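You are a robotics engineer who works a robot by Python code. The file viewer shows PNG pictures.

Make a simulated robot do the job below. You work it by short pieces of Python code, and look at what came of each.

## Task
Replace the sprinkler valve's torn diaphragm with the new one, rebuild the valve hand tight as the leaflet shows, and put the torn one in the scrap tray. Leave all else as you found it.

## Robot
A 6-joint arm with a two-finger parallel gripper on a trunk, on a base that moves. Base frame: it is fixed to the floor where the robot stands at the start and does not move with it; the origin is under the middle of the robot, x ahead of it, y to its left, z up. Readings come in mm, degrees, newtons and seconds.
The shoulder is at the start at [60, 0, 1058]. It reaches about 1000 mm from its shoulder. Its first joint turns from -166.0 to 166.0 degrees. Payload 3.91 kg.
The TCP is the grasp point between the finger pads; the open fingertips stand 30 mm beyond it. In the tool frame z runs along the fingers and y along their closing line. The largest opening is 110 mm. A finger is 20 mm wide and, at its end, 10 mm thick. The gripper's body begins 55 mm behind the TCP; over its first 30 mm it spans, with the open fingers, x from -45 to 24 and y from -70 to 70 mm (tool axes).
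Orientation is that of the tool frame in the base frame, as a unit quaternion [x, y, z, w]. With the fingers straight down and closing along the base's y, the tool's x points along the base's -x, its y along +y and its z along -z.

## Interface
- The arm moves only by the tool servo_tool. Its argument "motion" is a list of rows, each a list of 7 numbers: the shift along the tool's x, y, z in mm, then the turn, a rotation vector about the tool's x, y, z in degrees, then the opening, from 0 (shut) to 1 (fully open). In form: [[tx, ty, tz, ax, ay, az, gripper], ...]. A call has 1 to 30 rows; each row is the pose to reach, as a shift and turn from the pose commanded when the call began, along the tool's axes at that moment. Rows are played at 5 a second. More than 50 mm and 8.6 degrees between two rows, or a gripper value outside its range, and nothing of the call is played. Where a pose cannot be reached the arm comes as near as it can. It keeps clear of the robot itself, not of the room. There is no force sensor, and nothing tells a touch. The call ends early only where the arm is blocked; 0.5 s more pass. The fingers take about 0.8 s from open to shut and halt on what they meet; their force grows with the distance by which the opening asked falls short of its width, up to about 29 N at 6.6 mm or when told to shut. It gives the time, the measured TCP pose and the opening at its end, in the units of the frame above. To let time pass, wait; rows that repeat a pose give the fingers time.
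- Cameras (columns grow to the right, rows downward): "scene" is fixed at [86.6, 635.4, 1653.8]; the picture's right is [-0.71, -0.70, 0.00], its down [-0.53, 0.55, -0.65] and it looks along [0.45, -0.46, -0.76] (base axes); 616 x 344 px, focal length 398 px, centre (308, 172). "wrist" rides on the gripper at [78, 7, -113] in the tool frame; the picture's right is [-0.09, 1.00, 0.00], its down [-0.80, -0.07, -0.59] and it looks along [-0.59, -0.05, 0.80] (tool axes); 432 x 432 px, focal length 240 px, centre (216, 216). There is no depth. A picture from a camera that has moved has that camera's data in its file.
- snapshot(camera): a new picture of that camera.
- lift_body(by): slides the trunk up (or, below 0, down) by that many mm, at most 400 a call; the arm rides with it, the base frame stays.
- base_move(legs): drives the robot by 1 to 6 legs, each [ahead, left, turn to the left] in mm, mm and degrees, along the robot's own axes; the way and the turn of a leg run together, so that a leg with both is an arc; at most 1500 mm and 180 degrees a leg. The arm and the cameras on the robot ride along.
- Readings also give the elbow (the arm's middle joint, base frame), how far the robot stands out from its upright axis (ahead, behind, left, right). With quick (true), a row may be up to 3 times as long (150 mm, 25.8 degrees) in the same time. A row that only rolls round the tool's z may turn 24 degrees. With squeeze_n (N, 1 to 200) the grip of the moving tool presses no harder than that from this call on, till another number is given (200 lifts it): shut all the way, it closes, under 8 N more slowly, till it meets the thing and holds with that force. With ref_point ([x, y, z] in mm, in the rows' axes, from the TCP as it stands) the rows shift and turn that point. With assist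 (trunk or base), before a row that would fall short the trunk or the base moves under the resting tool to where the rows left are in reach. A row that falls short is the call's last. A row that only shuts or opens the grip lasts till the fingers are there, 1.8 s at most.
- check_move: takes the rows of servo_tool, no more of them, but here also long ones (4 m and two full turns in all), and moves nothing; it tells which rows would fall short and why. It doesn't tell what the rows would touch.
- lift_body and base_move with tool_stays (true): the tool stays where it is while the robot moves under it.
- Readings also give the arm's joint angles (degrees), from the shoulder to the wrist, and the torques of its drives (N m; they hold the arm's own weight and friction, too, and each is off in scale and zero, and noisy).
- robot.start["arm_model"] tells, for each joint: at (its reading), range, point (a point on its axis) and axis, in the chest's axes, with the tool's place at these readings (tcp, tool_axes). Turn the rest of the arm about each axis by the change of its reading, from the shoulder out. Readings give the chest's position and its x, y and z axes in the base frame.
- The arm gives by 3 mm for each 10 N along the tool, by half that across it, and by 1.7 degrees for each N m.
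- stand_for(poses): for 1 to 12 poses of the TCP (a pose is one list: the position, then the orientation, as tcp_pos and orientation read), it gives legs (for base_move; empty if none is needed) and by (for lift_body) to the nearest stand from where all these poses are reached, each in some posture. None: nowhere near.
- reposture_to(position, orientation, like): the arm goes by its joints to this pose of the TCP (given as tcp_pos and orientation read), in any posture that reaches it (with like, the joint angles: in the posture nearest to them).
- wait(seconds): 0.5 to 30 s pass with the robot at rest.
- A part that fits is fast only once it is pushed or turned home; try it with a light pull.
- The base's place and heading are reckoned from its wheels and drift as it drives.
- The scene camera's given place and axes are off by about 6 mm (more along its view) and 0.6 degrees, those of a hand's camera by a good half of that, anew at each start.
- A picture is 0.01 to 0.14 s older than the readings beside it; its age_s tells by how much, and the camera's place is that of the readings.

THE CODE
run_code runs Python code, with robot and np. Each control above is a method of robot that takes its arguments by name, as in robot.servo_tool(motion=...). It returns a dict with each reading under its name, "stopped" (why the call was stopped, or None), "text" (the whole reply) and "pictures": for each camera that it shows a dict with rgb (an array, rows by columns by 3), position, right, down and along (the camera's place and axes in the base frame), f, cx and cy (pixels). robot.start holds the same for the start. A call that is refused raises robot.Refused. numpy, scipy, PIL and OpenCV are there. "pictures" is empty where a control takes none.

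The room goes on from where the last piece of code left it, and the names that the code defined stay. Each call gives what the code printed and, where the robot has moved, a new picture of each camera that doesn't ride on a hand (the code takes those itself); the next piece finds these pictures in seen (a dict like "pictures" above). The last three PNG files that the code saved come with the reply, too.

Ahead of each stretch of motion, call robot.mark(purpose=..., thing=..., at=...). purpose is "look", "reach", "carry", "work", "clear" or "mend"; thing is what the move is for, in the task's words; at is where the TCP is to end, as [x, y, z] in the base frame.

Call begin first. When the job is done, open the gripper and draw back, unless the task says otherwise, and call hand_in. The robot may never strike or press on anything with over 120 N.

Request:
begin()

```text
The code runs in /workdir/runs/start0.
time: 0.0
tcp_pos: [397.4, -297.5, 987.5]
orientation: [0.001, 1.0, 0.001, 0.0]
gripper_width: 109.8
joint angles: [33.0, 32.0, 0.0, 94.9, 0.0, 53.1, -33.0]
joint torques: [-0.11, -16.8, -0.03, -4.79, -0.85, 0.16, 0.14]
elbow: [217.0, -102.6, 1450.4]
trunk travel left (down, up): [-473.0, 67.0]
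robot x, y, heading: [-0.8, 0.9, -0.2]
stands out: [491.0, 280.0, 280.0, 367.0]
chest position: [0.3, -0.6, 1059.6]
chest axes: [[1.0, 0.0, -0.0007], [0.0, 1.0, 0.0009], [0.0007, -0.0009, 1.0]]
at 0 s; pictures: scene
```

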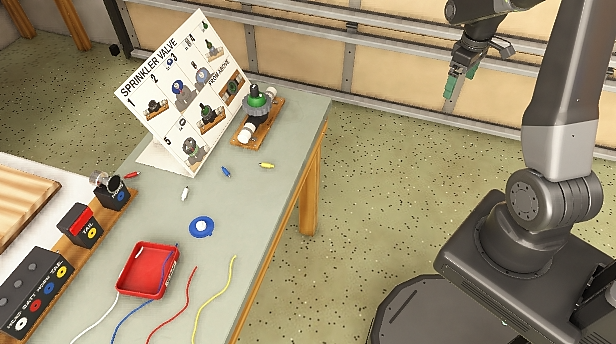

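```python
import numpy as np, cv2
from PIL import Image
print({k:v for k,v in robot.start.items() if k not in('pictures','text')})
s=robot.snapshot(camera='scene'); w=robot.snapshot(camera='wrist')
print(s.keys())
for n,r in (('scene',s),('wrist',w)):
    p=r['pictures'][n]
    print({k:v for k,v in p.items() if k!='rgb'})
S0=s['pictures']['scene']
Image.fromarray(S0['rgb']).resize((616*3,344*3),Image.LANCZOS).save('s.png')
Image.fromarray(S0['rgb'][0:200,100:320]).resize((220*6,200*6),Image.LANCZOS).save('s2.png')
Image.fromarray(w['pictures']['wrist']['rgb']).resize((864,864),Image.LANCZOS).save('w.png')
```

```text
{'stopped': None, 'time': 0.0, 'tcp_pos': [397.4, -297.5, 987.5], 'orientation': [0.001, 1.0, 0.001, 0.0], 'gripper_width': 109.8, 'joint angles': [33.0, 32.0, 0.0, 94.9, 0.0, 53.1, -33.0], 'joint torques': [-0.11, -16.8, -0.03, -4.79, -0.85, 0.16, 0.14], 'elbow': [217.0, -102.6, 1450.4], 'trunk travel left (down, up)': [-473.0, 67.0], 'robot x, y, heading': [-0.8, 0.9, -0.2], 'stands out': [491.0, 280.0, 280.0, 367.0], 'chest position': [0.3, -0.6, 1059.6], 'chest axes': [[1.0, 0.0, -0.0007], [0.0, 1.0, 0.0009], [0.0007, -0.0009, 1.0]], 'arm_model': {'at': [33.0, 32.04, 0.0, 94.9, 0.0, 53.06, -33.0], 'range': [[-164.0, 164.0], [-84.0, 118.0], [0.0, 0.0], [2.0, 152.0], [-164.0, 164.0], [-115.0, 115.0], [-172.0, 172.0]], 'point': [[59.4, 0.8, -179.8], [59.2, 0.9, 0.2], [116.5, -36.2, 109.6], [214.7, -99.9, 391.4], [266.8, -133.7, 282.3], [395.6, -295.0, 135.4], [395.6, -295.1, 65.4]], 'axis': [[0.0007, -0.0009, -1.0], [0.5446, 0.8387, -0.0004], [0.0, 0.0, 0.0], [0.5446, 0.8387, -0.0004], [0.6708, -0.4358, -0.6001], [0.5446, 0.8387, -0.0004], [0.0006, -0.0009, -1.0]], 'slides': [False, False, False, False, False, False, False], 'tcp': [395.7, -295.2, -69.6],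 'tool_axes': [[-1.0, -0.0001, -0.0006], [-0.0001, 1.0, -0.0009], [0.0006, -0.0009, -1.0]]}}
dict_keys(['stopped', 'text', 'taken', 'pictures'])
{'position': array([  86.6,  635.4, 1653.8]), 'right': array([-0.7147, -0.6994,  0.    ]), 'down': array([-0.5333,  0.545 , -0.647 ]), 'along': array([ 0.4525, -0.4625, -0.7625]), 'f': 397.8, 'cx': 308.0, 'cy': 172.0, 'age_s': 0.125}
{'position': array([ 318.1, -289.6, 1100.9]), 'right': array([8.650e-02, 9.962e-01, 8.000e-04]), 'down': array([ 0.8014, -0.0701,  0.5941]), 'along': array([ 0.5919, -0.0507, -0.8044]), 'f': 239.7, 'cx': 216.0, 'cy': 216.0, 'age_s': 0.111}
at 0 s; pictures: s.png, s2.png, w.png
```

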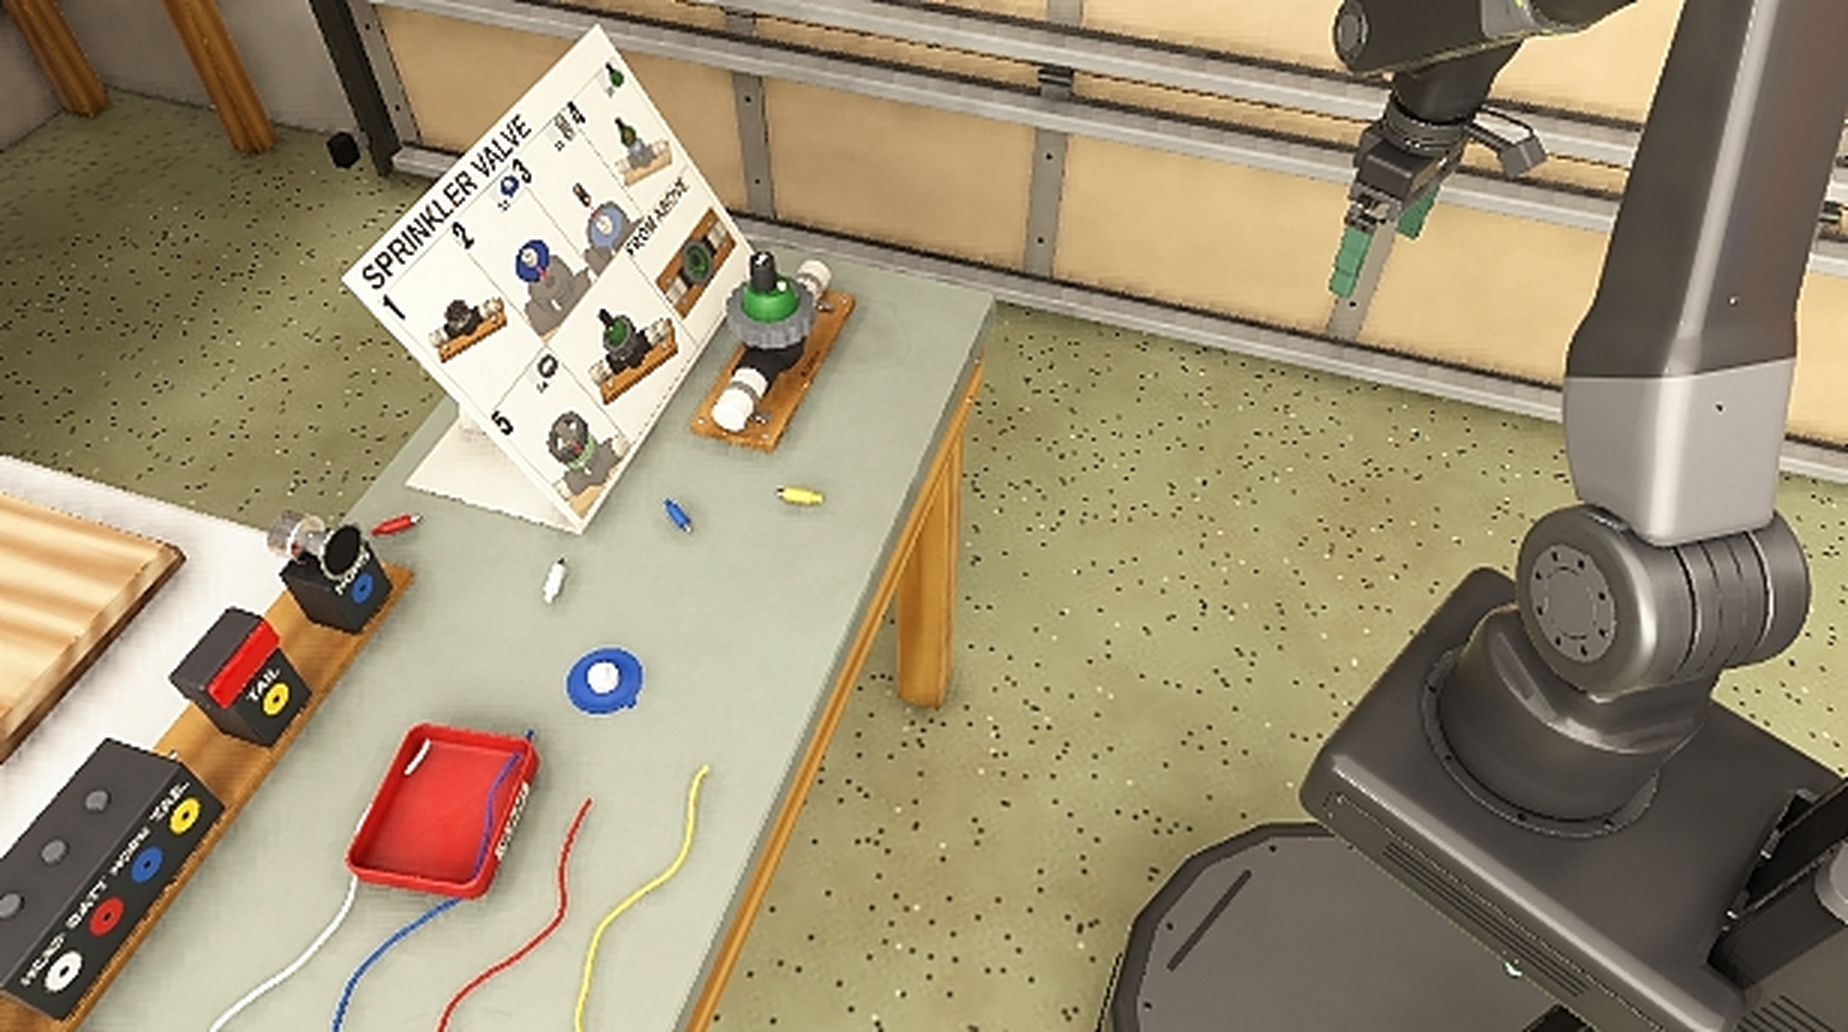

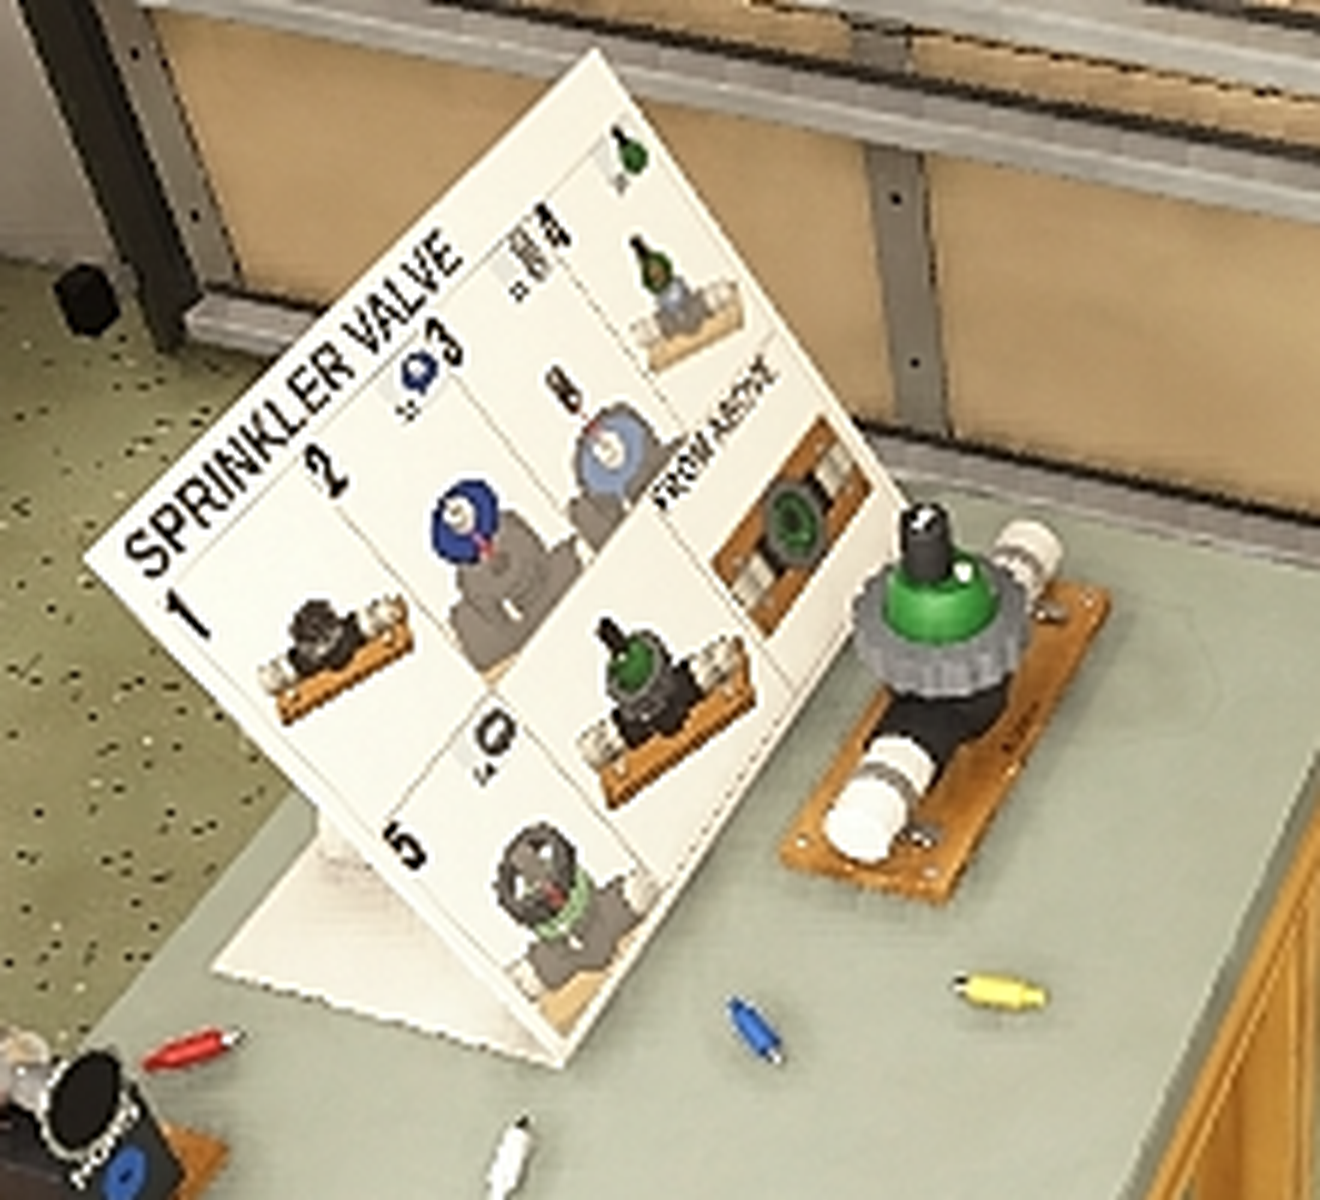

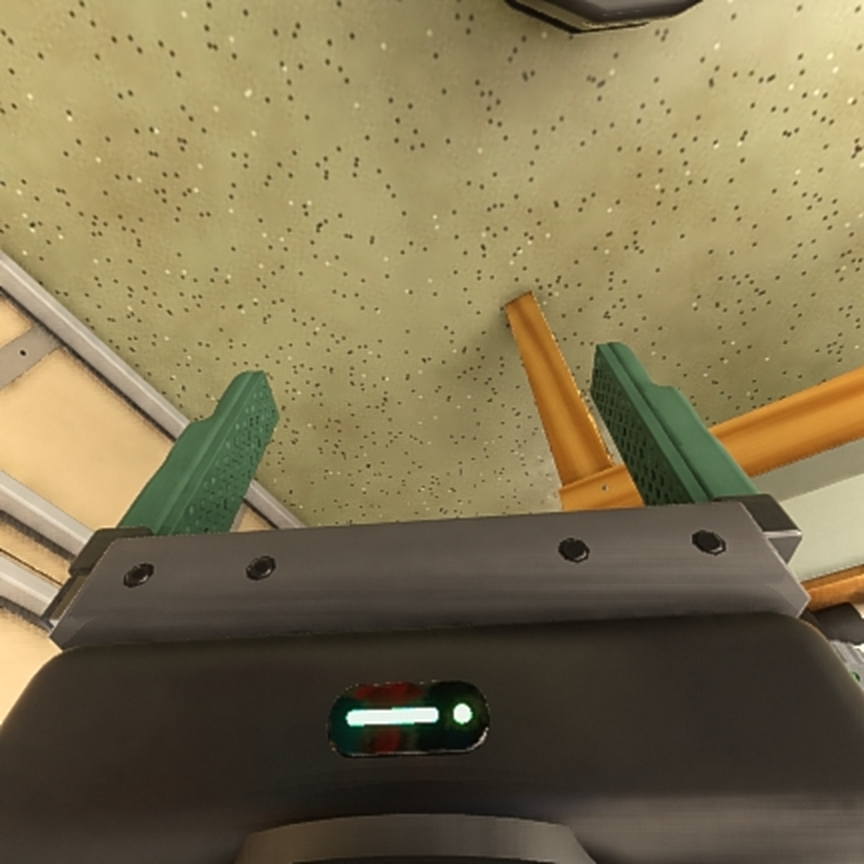

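```python
from scipy.spatial.transform import Rotation as Rot
np.set_printoptions(precision=2,suppress=True,linewidth=160)
W0=w['pictures']['wrist']
def ray(P,u,v):
    d=P['along']+(u-P['cx'])/P['f']*P['right']+(v-P['cy'])/P['f']*P['down']
    return d/np.linalg.norm(d)
def onz(P,u,v,z):
    d=ray(P,u,v); return P['position']+d*(z-P['position'][2])/d[2]
def proj(P,X):
    X=np.asarray(X,float)-P['position']
    z=X@P['along']
    return np.stack([P['cx']+P['f']*(X@P['right'])/z,P['cy']+P['f']*(X@P['down'])/z],-1)
def tri(obs):
    A=np.zeros((3,3));b=np.zeros(3)
    for P,u,v in obs:
        d=ray(P,u,v);M=np.eye(3)-np.outer(d,d);A+=M;b+=M@P['position']
    X=np.linalg.solve(A,b)
    return X,[np.round(proj(P,X)-[u,v],1) for P,u,v in obs]
def crop(P,u0,v0,u1,v1,k,name,grid=10,pts=None,gamma=1.0):
    im=P['rgb'][v0:v1,u0:u1]
    if gamma!=1: im=(255*(im/255.)**gamma).astype(np.uint8)
    im=np.ascontiguousarray(cv2.resize(im,None,fx=k,fy=k,interpolation=cv2.INTER_CUBIC))
    if grid:
        for u in range((u0+grid-1)//grid*grid,u1,grid):
            x=int((u-u0)*k); cv2.line(im,(x,0),(x,8),(255,0,255),1); cv2.putText(im,str(u),(x+1,20),0,0.4,(255,0,255),1)
        for v in range((v0+grid-1)//grid*grid,v1,grid):
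            y=int((v-v0)*k); cv2.line(im,(0,y),(8,y),(255,0,255),1); cv2.putText(im,str(v),(10,y+4),0,0.4,(255,0,255),1)
    if pts is not None:
        for p in np.reshape(pts,(-1,2)):
            cv2.circle(im,(int(round((p[0]-u0)*k)),int(round((p[1]-v0)*k))),1,(255,0,0),-1)
    Image.fromarray(im).save(name); return im
crop(S0,215,70,345,160,10,'a.png')
crop(W0,330,170,432,360,6,'b.png')
# table edge: triangulate the line from both cameras
for z in (760,780,800,820,840,860):
    a=onz(S0,332,99,z);b=onz(S0,224,343,z)
    c=onz(W0,380,254,z);d=onz(W0,432,241,z)
    n=np.array([(b-a)[1],-(b-a)[0],0]);n/=np.linalg.norm(n)
    print(z,a,b,n,a@n,c@n,d@n)
```

```text
760 [ 790.85 -204.17  760.  ] [407.98 566.23 760.  ] [0.9  0.45 0.  ] 617.3467206834559 623.199905418238 637.8309388150608
780 [ 775.09 -185.38  780.  ] [400.79 567.77 780.  ] [0.9  0.45 0.  ] 611.5957826742838 595.7885045938752 609.5611611413684
800 [ 759.34 -166.6   800.  ] [393.6  569.32 800.  ] [0.9  0.45 0.  ] 605.8448446651117 568.3771037695124 581.2913834676759
820 [ 743.58 -147.81  820.  ] [386.4  570.87 820.  ] [0.9  0.45 0.  ] 600.0939066559397 540.9657029451497 553.0216057939837
840 [ 727.82 -129.02  840.  ] [379.21 572.42 840.  ] [0.9  0.45 0.  ] 594.3429686467675 513.5543021207867 524.7518281202912
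860 [ 712.06 -110.24  860.  ] [372.02 573.96 860.  ] [0.9  0.45 0.  ] 588.5920306375957 486.142901296424 496.48205044659886
at 0 s; pictures: a.png, b.png
```

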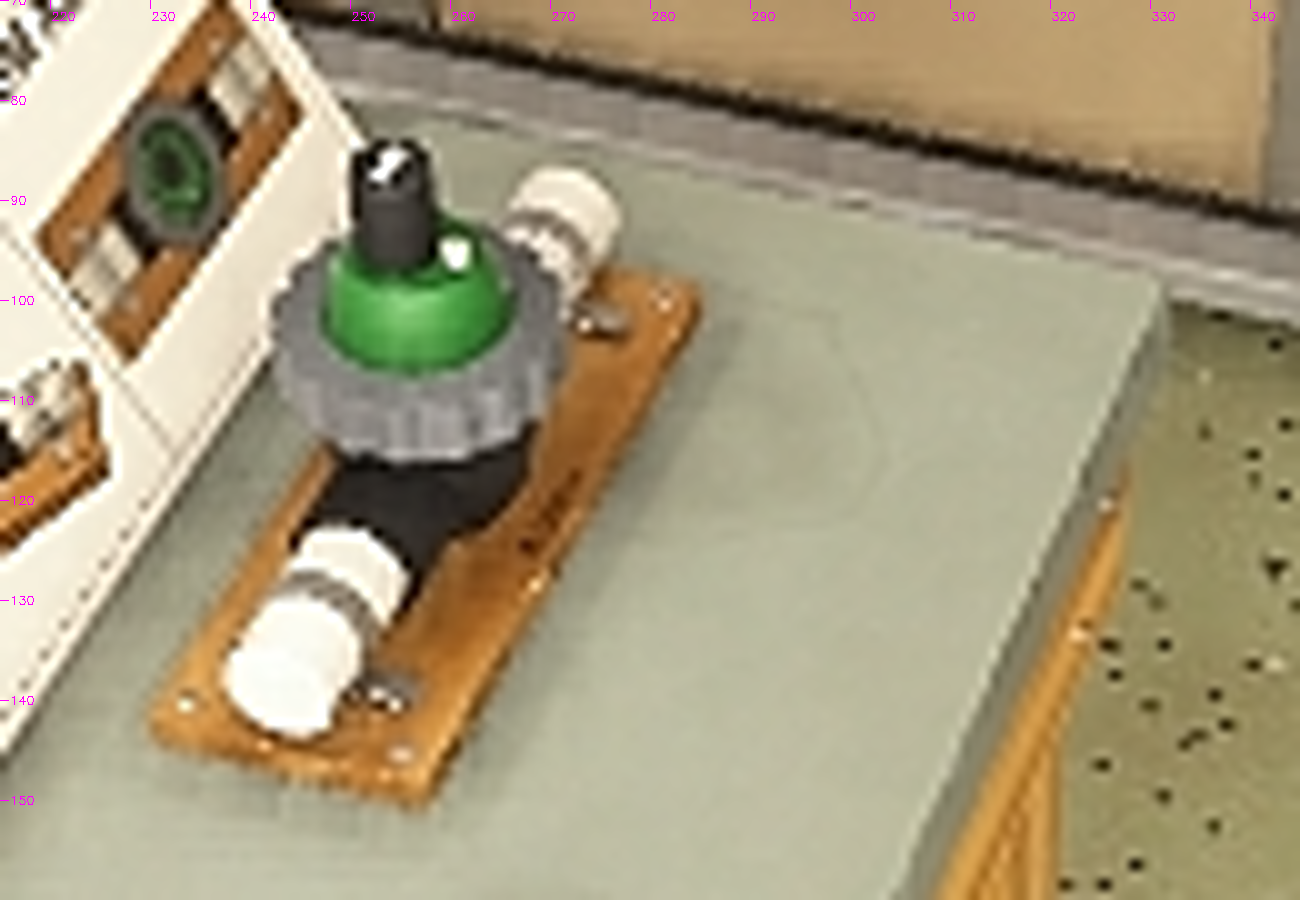

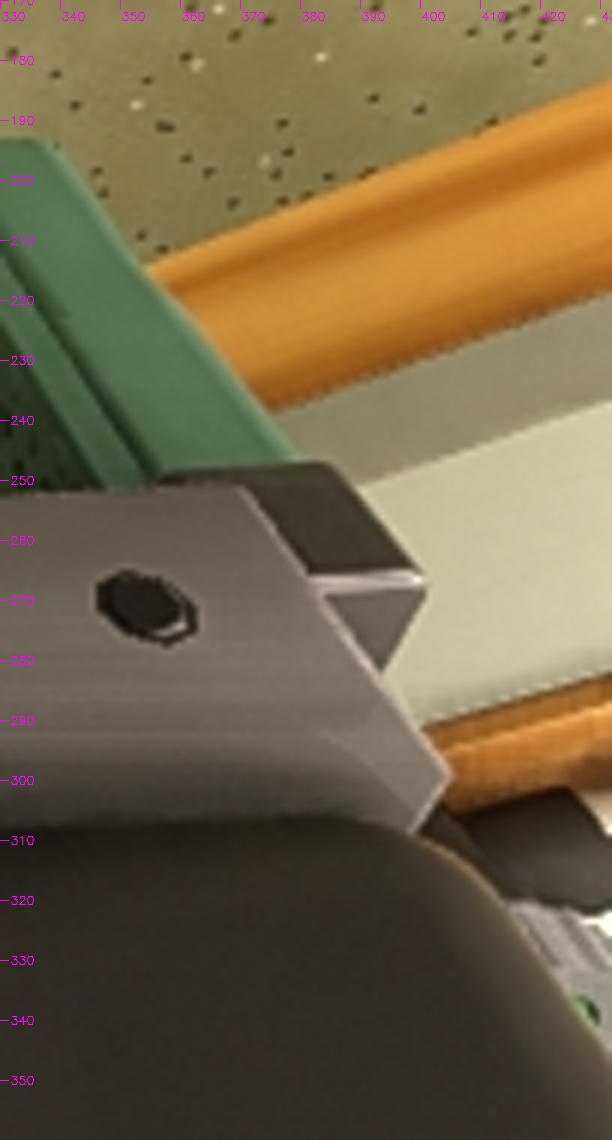

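```python
for z in (740,750,760,770,780):
    a=onz(S0,331,98.7,z);b=onz(S0,304,160,z);b2=onz(S0,223,343,z)
    c=onz(W0,391,251.3,z);d=onz(W0,432,236.5,z)
    n=np.array([(b2-a)[1],-(b2-a)[0],0]);n/=np.linalg.norm(n)
    print(z,a,b,n,a@n,b@n,c@n,d@n)
ZT=765
def topview(P,z,x0,x1,y0,y1,k,name=None,grid=50):
    xs=x1-(np.arange(int((x1-x0)*k))+.5)/k; ys=y1-(np.arange(int((y1-y0)*k))+.5)/k
    X,Y=np.meshgrid(xs,ys,indexing='ij')
    uv=proj(P,np.stack([X,Y,np.full_like(X,z)],-1)).astype(np.float32)-.5
    im=cv2.remap(P['rgb'],uv[...,0],uv[...,1],cv2.INTER_CUBIC)
    if grid:
        for x in range(int(np.ceil(x0/grid))*grid,int(x1),grid):
            r=int((x1-x)*k); cv2.line(im,(0,r),(12,r),(255,0,255),1); cv2.putText(im,str(x),(14,r+4),0,0.4,(255,0,255),1)
            for y in range(int(np.ceil(y0/grid))*grid,int(y1),grid):
                cv2.circle(im,(int((y1-y)*k),r),1,(255,0,255),-1)
        for y in range(int(np.ceil(y0/grid))*grid,int(y1),grid):
            c=int((y1-y)*k); cv2.line(im,(c,0),(c,12),(255,0,255),1); cv2.putText(im,str(y),(c-10,24),0,0.4,(255,0,255),1)
    if name: Image.fromarray(im).save(name)
    return im
topview(S0,ZT,350,1250,-300,800,1.2,'a.png')
# leaflet
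src=np.float32([[100+84/6,554/6],[100+596/6,47/6],[100+925/6,520/6],[100+565/6,1068/6]])
H=cv2.getPerspectiveTransform(np.float32([[0,0],[1300,0],[1300,950],[0,950]]),src-.5)
Image.fromarray(cv2.warpPerspective(S0['rgb'],H,(1300,950),flags=cv2.INTER_CUBIC|cv2.WARP_INVERSE_MAP)).save('b.png')
print(onz(S0,*src[3],ZT),onz(S0,*src[2],ZT))
```

```text
740 [ 810.28 -221.69  740.  ] [671.76  55.   740.  ] [0.89 0.45 0.  ] 625.8346616624791 625.5419227852989 653.617329688671 651.97264081194
750 [ 802.36 -212.31  750.  ] [665.35  61.35 750.  ] [0.89 0.45 0.  ] 622.9407554132424 622.6512200694086 639.8062788048745 638.2071618005938
760 [ 794.44 -202.93  760.  ] [658.95  67.7  760.  ] [0.89 0.45 0.  ] 620.0468491640058 619.7605173535181 625.995227921078 624.4416827892476
770 [ 786.52 -193.55  770.  ] [652.55  74.05 770.  ] [0.89 0.45 0.  ] 617.1529429147693 616.8698146376278 612.1841770372815 610.6762037779015
780 [ 778.6  -184.17  780.  ] [646.14  80.4  780.  ] [0.89 0.45 0.  ] 614.2590366655327 613.9791119217374 598.3731261534849 596.9107247665552
[833.51 342.91 765.  ] [1032.27  -55.4   765.  ]
at 0 s; pictures: a.png, b.png
```

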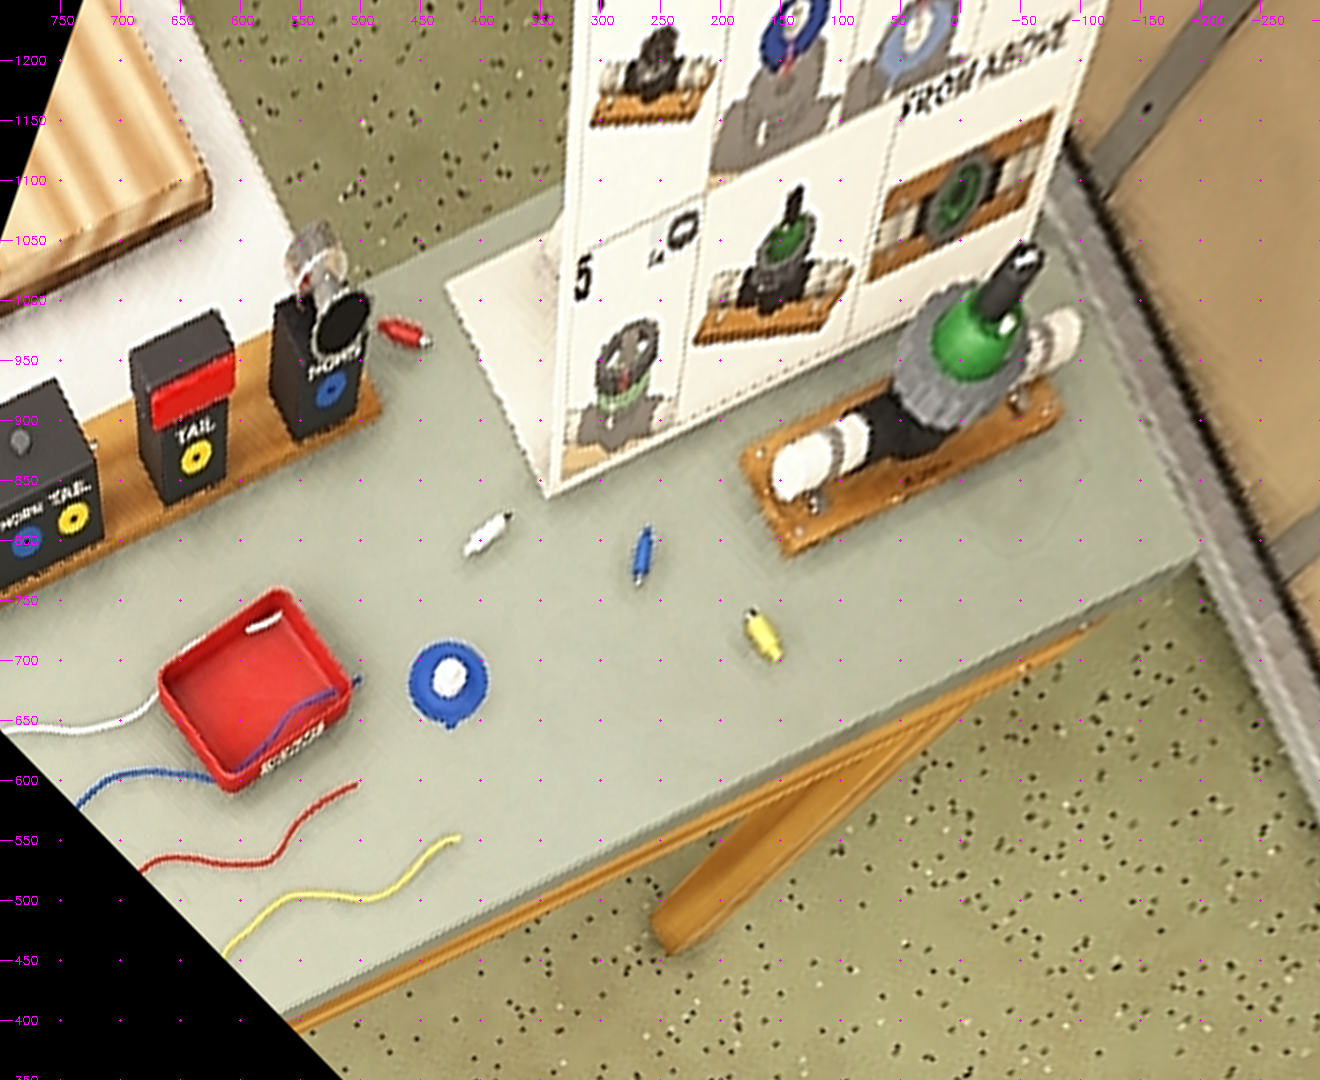

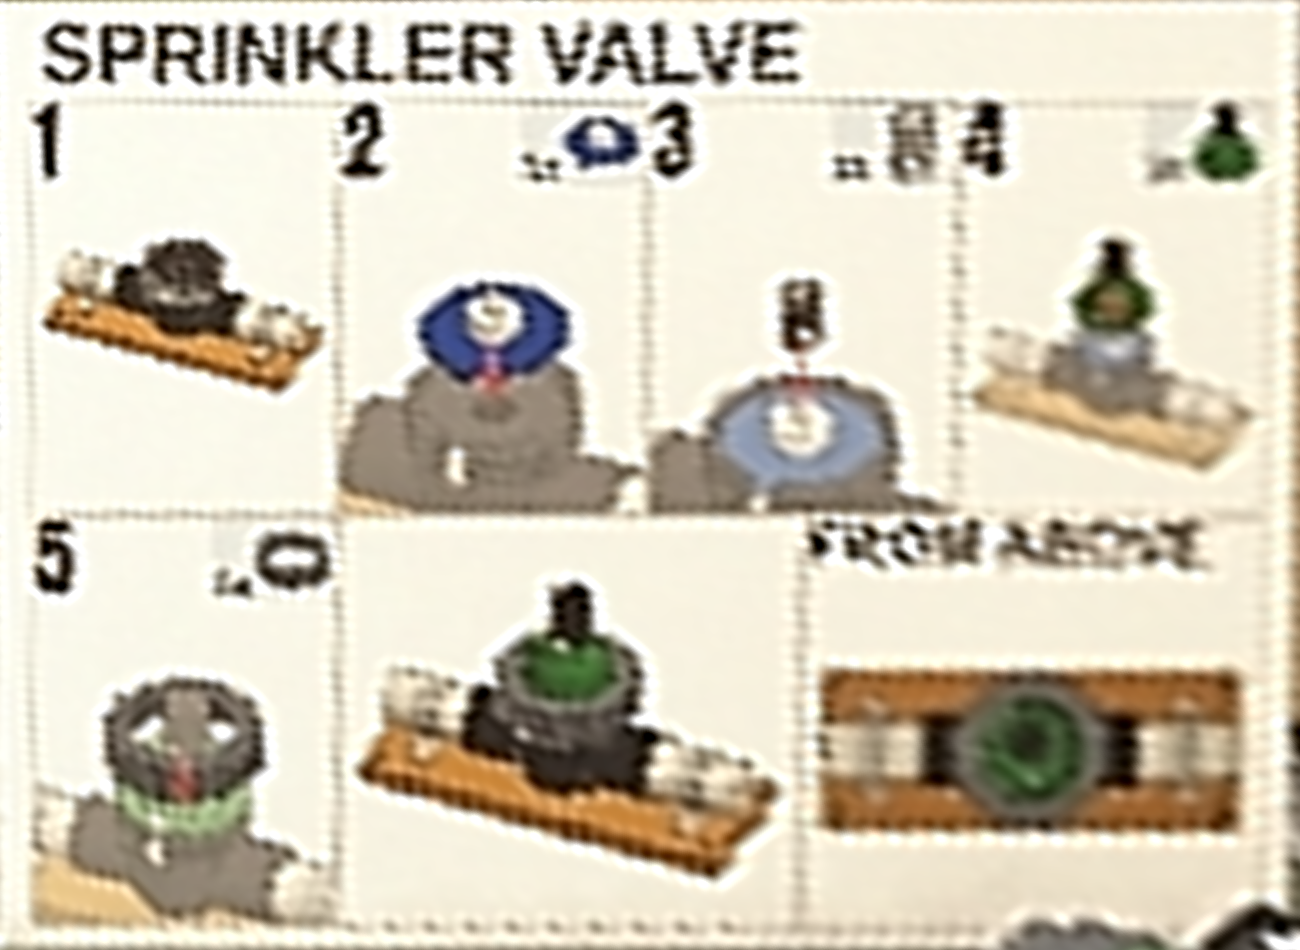

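```python
N=np.array([0.894,0.448,0]);N/=np.linalg.norm(N);T=np.array([-N[1],N[0],0])
bl=onz(S0,*src[3],ZT);br=onz(S0,*src[2],ZT)
e=(bl-br)/np.linalg.norm(bl-br)
for b,s_ in((bl,src[0]),(br,src[1])):
    d=ray(S0,*s_);t=((b-S0['position'])@e)/(d@e);X=S0['position']+t*d
    print('leaflet bottom n,t',b@N,b@T,'top',X,X@N,X@T)
c=[onz(S0,*p,ZT+12) for p in((230,141.5),(257.7,148.5),(285.3,99.5))]
cen=(c[0]+c[2])/2;print(c,cen,cen@N,cen@T)
for nm,uv in(('sol top',(254,86)),('ring top',(256.7,102)),('ring bot',(257,107))):
    d=ray(S0,*uv);t=((cen-S0['position'])[:2]@d[:2])/(d[:2]@d[:2]);print(nm,S0['position']+t*d)
def Rtool(yaw,tilt=0):
    # yaw: heading of the hand (camera behind), tilt: fingers lean forward
    return Rot.from_euler('z',yaw,degrees=True)*Rot.from_euler('y',-tilt,degrees=True)*Rot.from_quat([0,1,0,0])
poses=[list(p)+list(Rtool(y).as_quat()) for p,y in(([872,50,860],27),([872,50,1000],27),([682,427,790],27),([670,590,830],27),([790,-60,790],27))]
print(robot.stand_for(poses=poses))
```

```text
leaflet bottom n,t 898.806047876735 -66.85599233807487 top [ 970.04  411.04 1037.89] 1051.3921675187044 -67.11186069263356
leaflet bottom n,t 898.0596020154969 -511.9961414024238 top [1172.24   14.45 1033.94] 1054.4920855515045 -512.258459641172
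[array([865.78, 183.84, 777.  ]), array([781.93, 143.59, 777.  ]), array([889.8 , -74.54, 777.  ])] [877.79  54.65 777.  ] 809.2547326270984 -344.4077863060318
sol top [879.27  56.67 911.43]
ring top [878.07  55.03 849.76]
ring bot [878.68  55.85 829.71]
{'stopped': None, 'text': 'legs: [[225.0, 150.0, 0.0]]\nby: 0.0', 'legs': [[225.0, 150.0, 0.0]], 'by': 0.0, 'pictures': {}}
at 0 s; pictures: scene
```

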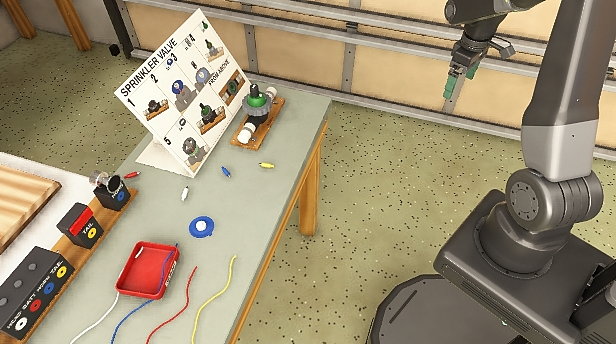

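```python
robot.mark(purpose='reach',thing='sprinkler valve',at=[637,-187,987])
r=robot.base_move(legs=[[240,110,0]])
print(r['text'])
print(r.keys(), r['pictures'].keys())
W1=robot.snapshot(camera='wrist')['pictures']['wrist']
crop(W1,0,0,432,432,2.5,'a.png',grid=50)
```

```text
time: 2.2
tcp_pos: [634.5, -192.8, 987.5]
orientation: [0.002, 1.0, 0.001, -0.001]
gripper_width: 109.8
joint angles: [33.0, 32.1, 0.0, 94.8, 0.0, 53.2, -33.0]
joint torques: [0.07, -16.98, -0.16, -4.68, -0.88, 0.16, 0.14]
elbow: [453.0, 1.1, 1449.0]
trunk travel left (down, up): [-473.0, 67.0]
robot x, y, heading: [240.2, 104.3, -0.2]
stands out: [491.0, 280.0, 280.0, 367.0]
chest position: [239.5, 104.4, 1058.4]
chest axes: [[1.0, -0.003, -0.0009], [0.003, 1.0, 0.0009], [0.0009, -0.0009, 1.0]]
dict_keys(['stopped', 'text', 'time', 'tcp_pos', 'orientation', 'gripper_width', 'joint angles', 'joint torques', 'elbow', 'trunk travel left (down, up)', 'robot x, y, heading', 'stands out', 'chest position', 'chest axes', 'pictures']) dict_keys([])
at 2 s; pictures: scene, a.png
```

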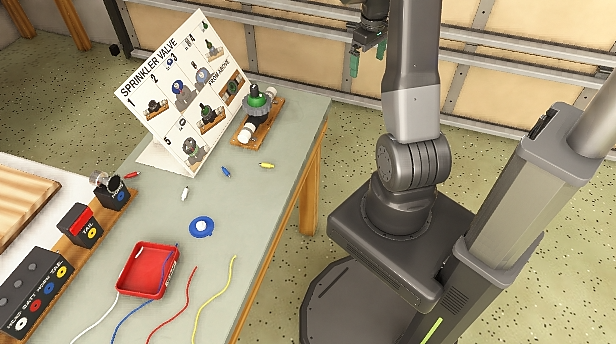

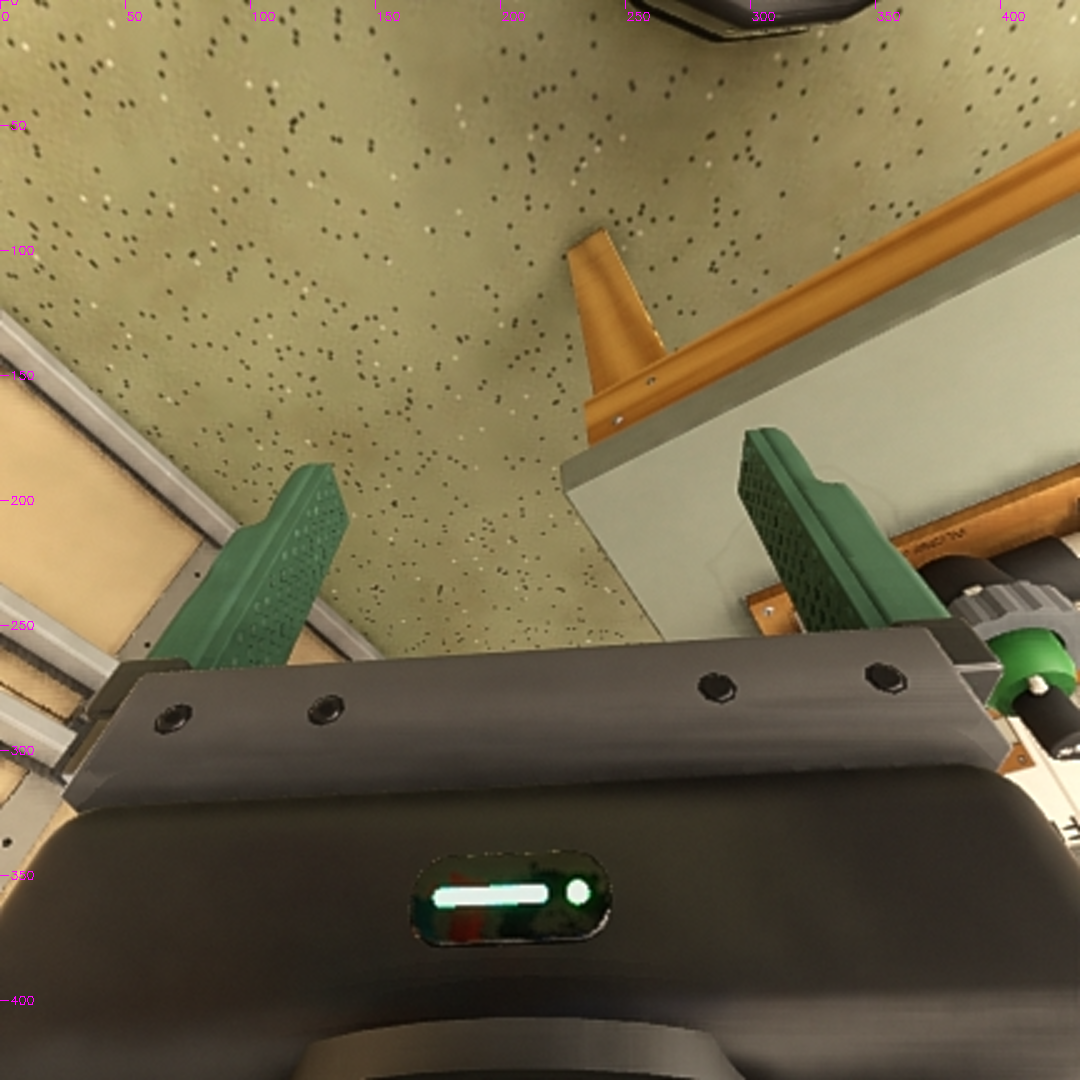

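```python
from scipy.spatial.transform import Slerp
from scipy.interpolate import PchipInterpolator
st={'r':r,'p':np.array(r['tcp_pos']),'R':Rot.from_quat(r['orientation']),'g':1.0}
LOG=[]
def nt(n,t,z): return N*n+T*t+np.array([0,0,z])
def yaw_of(R):
    x=R.as_matrix()[:,1]; return np.degrees(np.arctan2(-x[0],x[1]))
def rows_of(path):
    p0,R0=st['p'],st['R'];rows=[]
    for p,R,g in path:
        rows.append([*R0.inv().apply(np.asarray(p,float)-p0),*np.degrees((R0.inv()*R).as_rotvec()),float(np.clip(g,0,1))])
    return [[float(x) for x in q] for q in rows]
def plan(wps,v=35,wv=7.0,ease=True):
    """smooth path through waypoints (pos,Rot,grip); v mm/row, wv deg/row"""
    pts=[(st['p'],st['R'],st['g'])]+[(np.asarray(p,float),R,g) for p,R,g in wps]
    L=[0]
    for a,b in zip(pts[:-1],pts[1:]):
        L.append(L[-1]+max(np.linalg.norm(b[0]-a[0])/v,np.degrees((a[1].inv()*b[1]).magnitude())/wv,1e-3))
    L=np.array(L);P=PchipInterpolator(L,np.array([q[0] for q in pts]));S=Slerp(L,Rot.concatenate([q[1] for q in pts]))
    n=max(1,int(np.ceil(L[-1]+(1 if ease else 0))))
    while True:
        u=np.arange(1,n+1)/n
        if ease and n>=4:
            w_=np.ones(n);w_[0]=.6;w_[-1]=.4;u=np.cumsum(w_)/w_.sum()
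        s=np.minimum(u*L[-1],L[-1])
        path=[(P(x),S(x),float(np.interp(x,L,[q[2] for q in pts]))) for x in s]
        pp=[pts[0]]+path
        if max(np.linalg.norm(b[0]-a[0]) for a,b in zip(pp[:-1],pp[1:]))<49 and max(np.degrees((a[1].inv()*b[1]).magnitude()) for a,b in zip(pp[:-1],pp[1:]))<8.5: return path
        n+=1
def show(r):
    R=Rot.from_quat(r['orientation'])
    print('t',r['time'],'stopped',r['stopped'],'tcp',r['tcp_pos'],'err',np.array(r['tcp_pos'])-st['p'],'roterr',np.degrees((R*st['R'].inv()).as_rotvec()),'yaw %.1f'%yaw_of(R),'w',r['gripper_width'],'\n  q',r['joint angles'],'tau',r['joint torques'])
def play(path,**kw):
    r=robot.servo_tool(motion=rows_of(path),**kw)
    st['r']=r;st['p']=np.array(path[-1][0],float);st['R']=path[-1][1];st['g']=path[-1][2]
    LOG.append(r);show(r)
    if r['stopped']: print(r['text'])
    return r
def go(wps,v=35,wv=7.0,**kw): return play(plan(wps,v,wv),**kw)
def chk(path): print(robot.check_move(motion=rows_of(path))['text'])
def wr(): return robot.snapshot(camera='wrist')['pictures']['wrist']
def sc(): return robot.snapshot(camera='scene')['pictures']['scene']
YAW=26.6
A=nt(760,-340,1020)
path=plan([(A,Rtool(YAW,38),1)])
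print(len(path));chk(path)
robot.mark(purpose='reach',thing='valve ring',at=list(A))
r=play(path)
print(r['text'],r['pictures'].keys())
W2=wr()
Image.fromarray(cv2.resize(W2['rgb'][:290][::-1,::-1],None,fx=3.5,fy=3.5,interpolation=cv2.INTER_CUBIC)).save('a.png')
```

```text
10
every row is in reach
t 5.3 stopped None tcp [829.4, 40.2, 1020.9] err [-2.38  3.68  0.9 ] roterr [-0.11 -0.05  0.02] yaw 26.6 w 109.8 
  q [9.8, 30.7, 0.0, 91.2, 42.0, 33.1, -67.5] tau [0.12, -17.95, -0.09, -5.31, -0.36, -0.02, 0.13]
time: 5.3
tcp_pos: [829.4, 40.2, 1020.9]
orientation: [-0.218, 0.92, 0.074, 0.317]
gripper_width: 109.8
joint angles: [9.8, 30.7, 0.0, 91.2, 42.0, 33.1, -67.5]
joint torques: [0.12, -17.95, -0.09, -5.31, -0.36, -0.02, 0.13]
elbow: [473.0, 74.7, 1455.0]
joints allow a turn about the tool's z of: [240.0, -100.0]
trunk travel left (down, up): [-473.0, 67.0]
robot x, y, heading: [240.3, 104.4, -0.2]
stands out: [644.0, 280.0, 280.0, 280.0]
chest position: [239.0, 106.3, 1059.1]
chest axes: [[1.0, -0.0031, -0.0011], [0.0031, 1.0, 0.0003], [0.0011, -0.0003, 1.0]] dict_keys([])
at 5 s; pictures: scene, a.png
```

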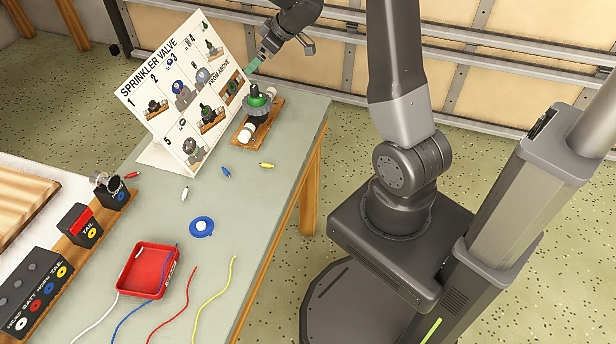

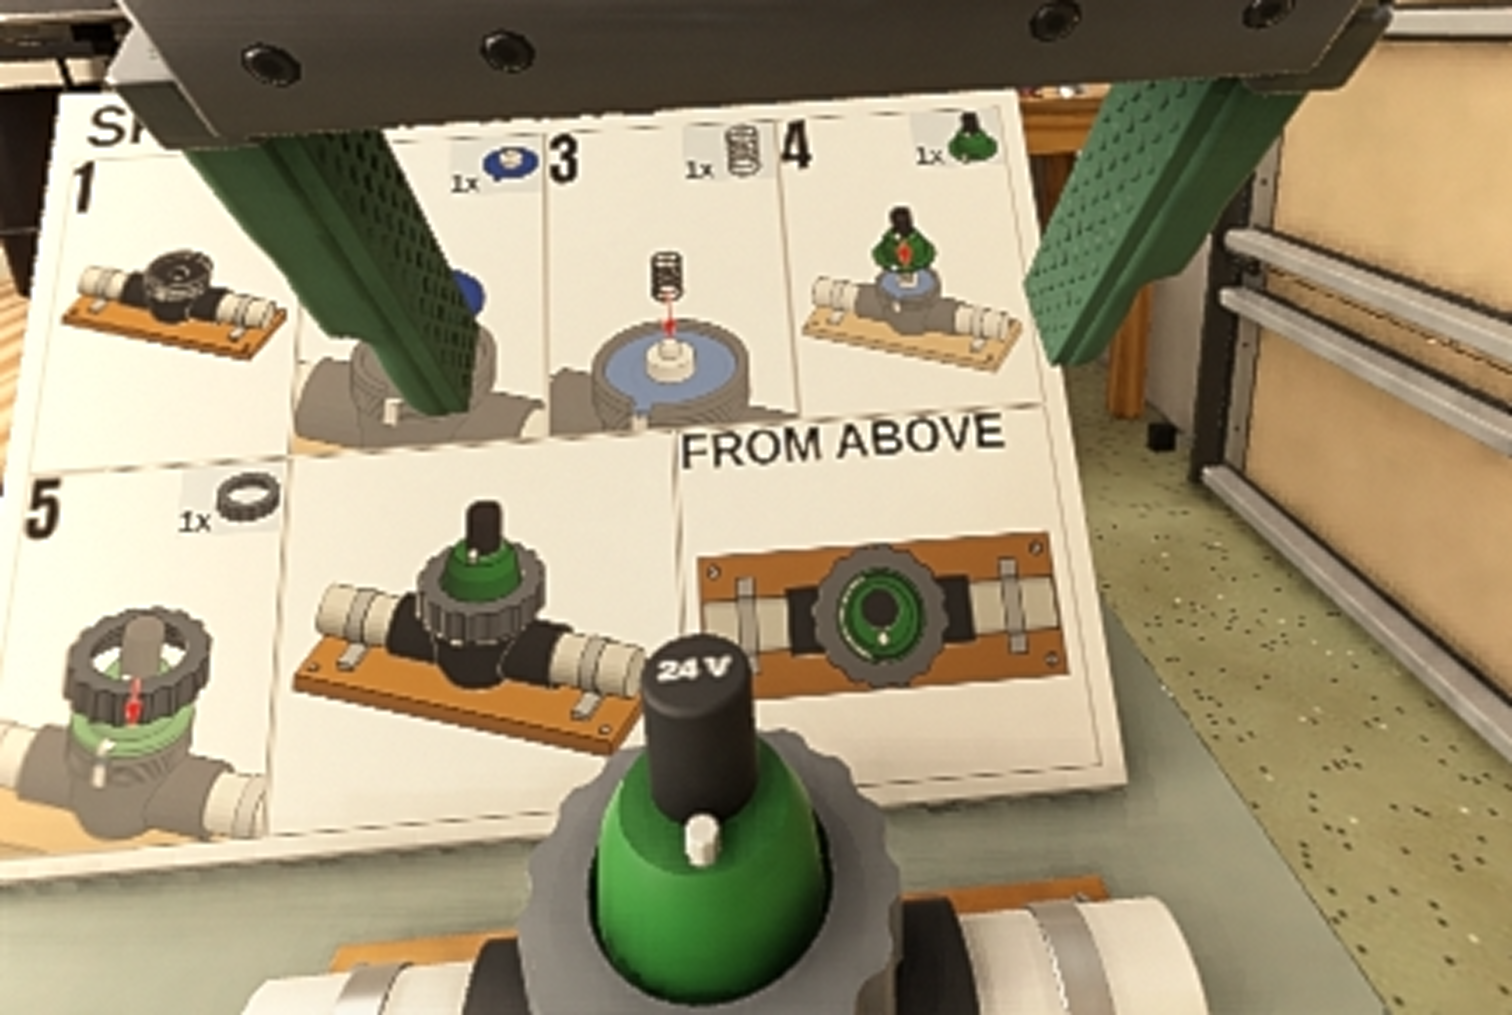

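```python
print(tri([(W2,232.9,99.4),(W1,431,297),(S0,254,86)]))
print(tri([(W2,231.1,54.3),(W1,415.2,274),(S0,260.5,94.5)]))
print(tri([(W2,231.1,54.3),(W1,415.2,274)]))
print('table corner',tri([(W1,226.5,196.5),(S0,331,98.7)]))
print('leaflet br',tri([(W2,432-1127/3.5,290-783/3.5),(W2,432-1127/3.5,290-783/3.5),(S0,*src[2])]))
print('leaflet tr',tri([(W2,432-1017/3.5,290-89/3.5),(S0,*src[1])]))
print('leaflet tl',tri([(W2,432-59/3.5,290-94/3.5),(S0,*src[0])]))
for P,rr in ((W0,robot.start),(W1,None),(W2,r)):
    if rr is None: rr={'tcp_pos':[634.5,-192.8,987.5],'orientation':[0.002,1,0.001,-0.001]}
    R=Rot.from_quat(rr['orientation'])
    print(R.inv().apply(P['position']-rr['tcp_pos']),[np.round(R.inv().apply(P[k]),4).tolist() for k in('right','down','along')])
print(robot.start['text'] if 'text' in robot.start else '')
Image.fromarray(cv2.resize(W2['rgb'][30:200,100:432][::-1,::-1],None,fx=5,fy=5,interpolation=cv2.INTER_CUBIC)).save('a.png')
```

```text
(array([855.83,  69.66, 918.92]), [array([-1.7,  5.2]), array([1.2, 5.3]), array([1.6, 3.4])])
(array([839.36,  61.2 , 893.01]), [array([-2.5,  6.2]), array([1.7, 4.4]), array([1.8, 3. ])])
(array([839.47,  63.96, 885.51]), [array([-0.1,  0. ]), array([ 0.1, -0. ])])
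table corner (array([ 769.26, -183.83,  777.06]), [array([1.3, 5.6]), array([2. , 1.9])])
leaflet br (array([989.86, -31.94, 787.47]), [array([0.1, 5.6]), array([0.1, 5.6]), array([2.2, 3.1])])
leaflet tr (array([1160.01,   26.8 , 1031.6 ]), [array([-3.9,  5.1]), array([-0.7,  3.5])])
leaflet tl (array([ 941.62,  418.85, 1051.59]), [array([-1.6,  3. ]), array([0.8, 2.2])])
[  79.32    7.97 -113.38] [[-0.0845, 0.9964, 0.0012], [-0.8015, -0.0673, -0.5942], [-0.592, -0.0511, 0.8043]]
[  77.66    8.52 -114.33] [[-0.0885, 0.9962, -0.0009], [-0.8011, -0.0717, -0.5942], [-0.5919, -0.0518, 0.8043]]
[  78.57    5.99 -113.42] [[-0.0868, 0.9962, 0.0007], [-0.8019, -0.0694, -0.5934], [-0.5911, -0.0522, 0.8049]]
time: 0.0
tcp_pos: [397.4, -297.5, 987.5]
orientation: [0.001, 1.0, 0.001, 0.0]
gripper_width: 109.8
joint angles: [33.0, 32.0, 0.0, 94.9, 0.0, 53.1, -33.0]
joint torques: [-0.11, -16.8, -0.03, -4.79, -0.85, 0.16, 0.14]
elbow: [217.0, -102.6, 1450.4]
trunk travel left (down, up): [-473.0, 67.0]
robot x, y, heading: [-0.8, 0.9, -0.2]
stands out: [491.0, 280.0, 280.0, 367.0]
chest position: [0.3, -0.6, 1059.6]
chest axes: [[1.0, 0.0, -0.0007], [0.0, 1.0, 0.0009], [0.0007, -0.0009, 1.0]]
at 5 s; pictures: a.png
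```

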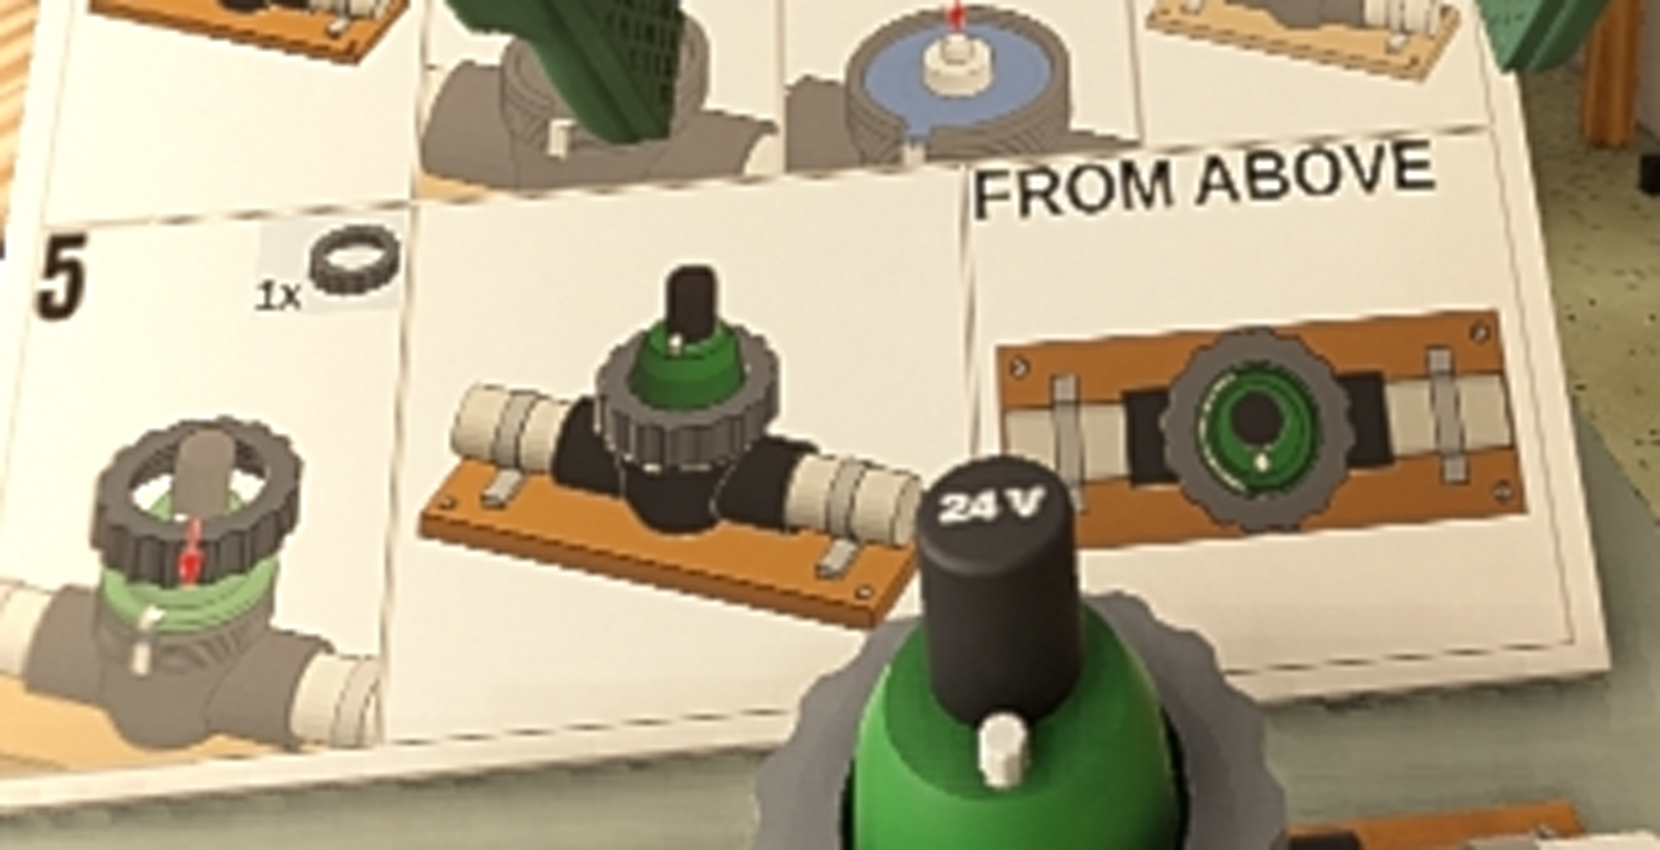

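```python
V=np.array([853.,71,0])
def at(z,base=None):
    b=V if base is None else base
    return np.array([b[0],b[1],z],float)
robot.mark(purpose='reach',thing='valve ring',at=list(at(975)))
path=plan([(at(975),Rtool(-25),1)])
r=play(path)
W3=wr();W3['cmd']=(st['p'].copy(),st['R'])
def camtool(P,p=None,R=None):
    if p is None: p,R=P['cmd']
    return R.inv().apply(P['position']-p),np.array([R.inv().apply(P[k]) for k in('right','down','along')])
W2['cmd']=(A,Rtool(YAW,38))
for P in (W2,W3):
    a,b=camtool(P);print(a,np.round(b*1000,1).tolist())
crop(W3,100,20,340,260,5,'a.png',grid=20)
```

```text
t 7.9 stopped None tcp [852.0, 71.8, 975.9] err [-1.   0.8  0.9] roterr [-0.16 -0.2   0.04] yaw -25.0 w 109.8 
  q [-3.5, 43.7, 0.0, 76.2, -0.2, 60.0, 28.4] tau [0.08, -22.04, -0.36, -5.53, -0.84, 0.03, 0.13]
[  78.4    10.39 -114.43] [[-85.2, 996.3, 2.1], [-802.0, -67.3, -593.4], [-591.1, -52.4, 804.8]]
[  82.62    8.48 -113.8 ] [[-87.5, 996.2, 1.8], [-798.9, -69.2, -597.4], [-595.1, -53.7, 801.9]]
at 8 s; pictures: scene, a.png
```

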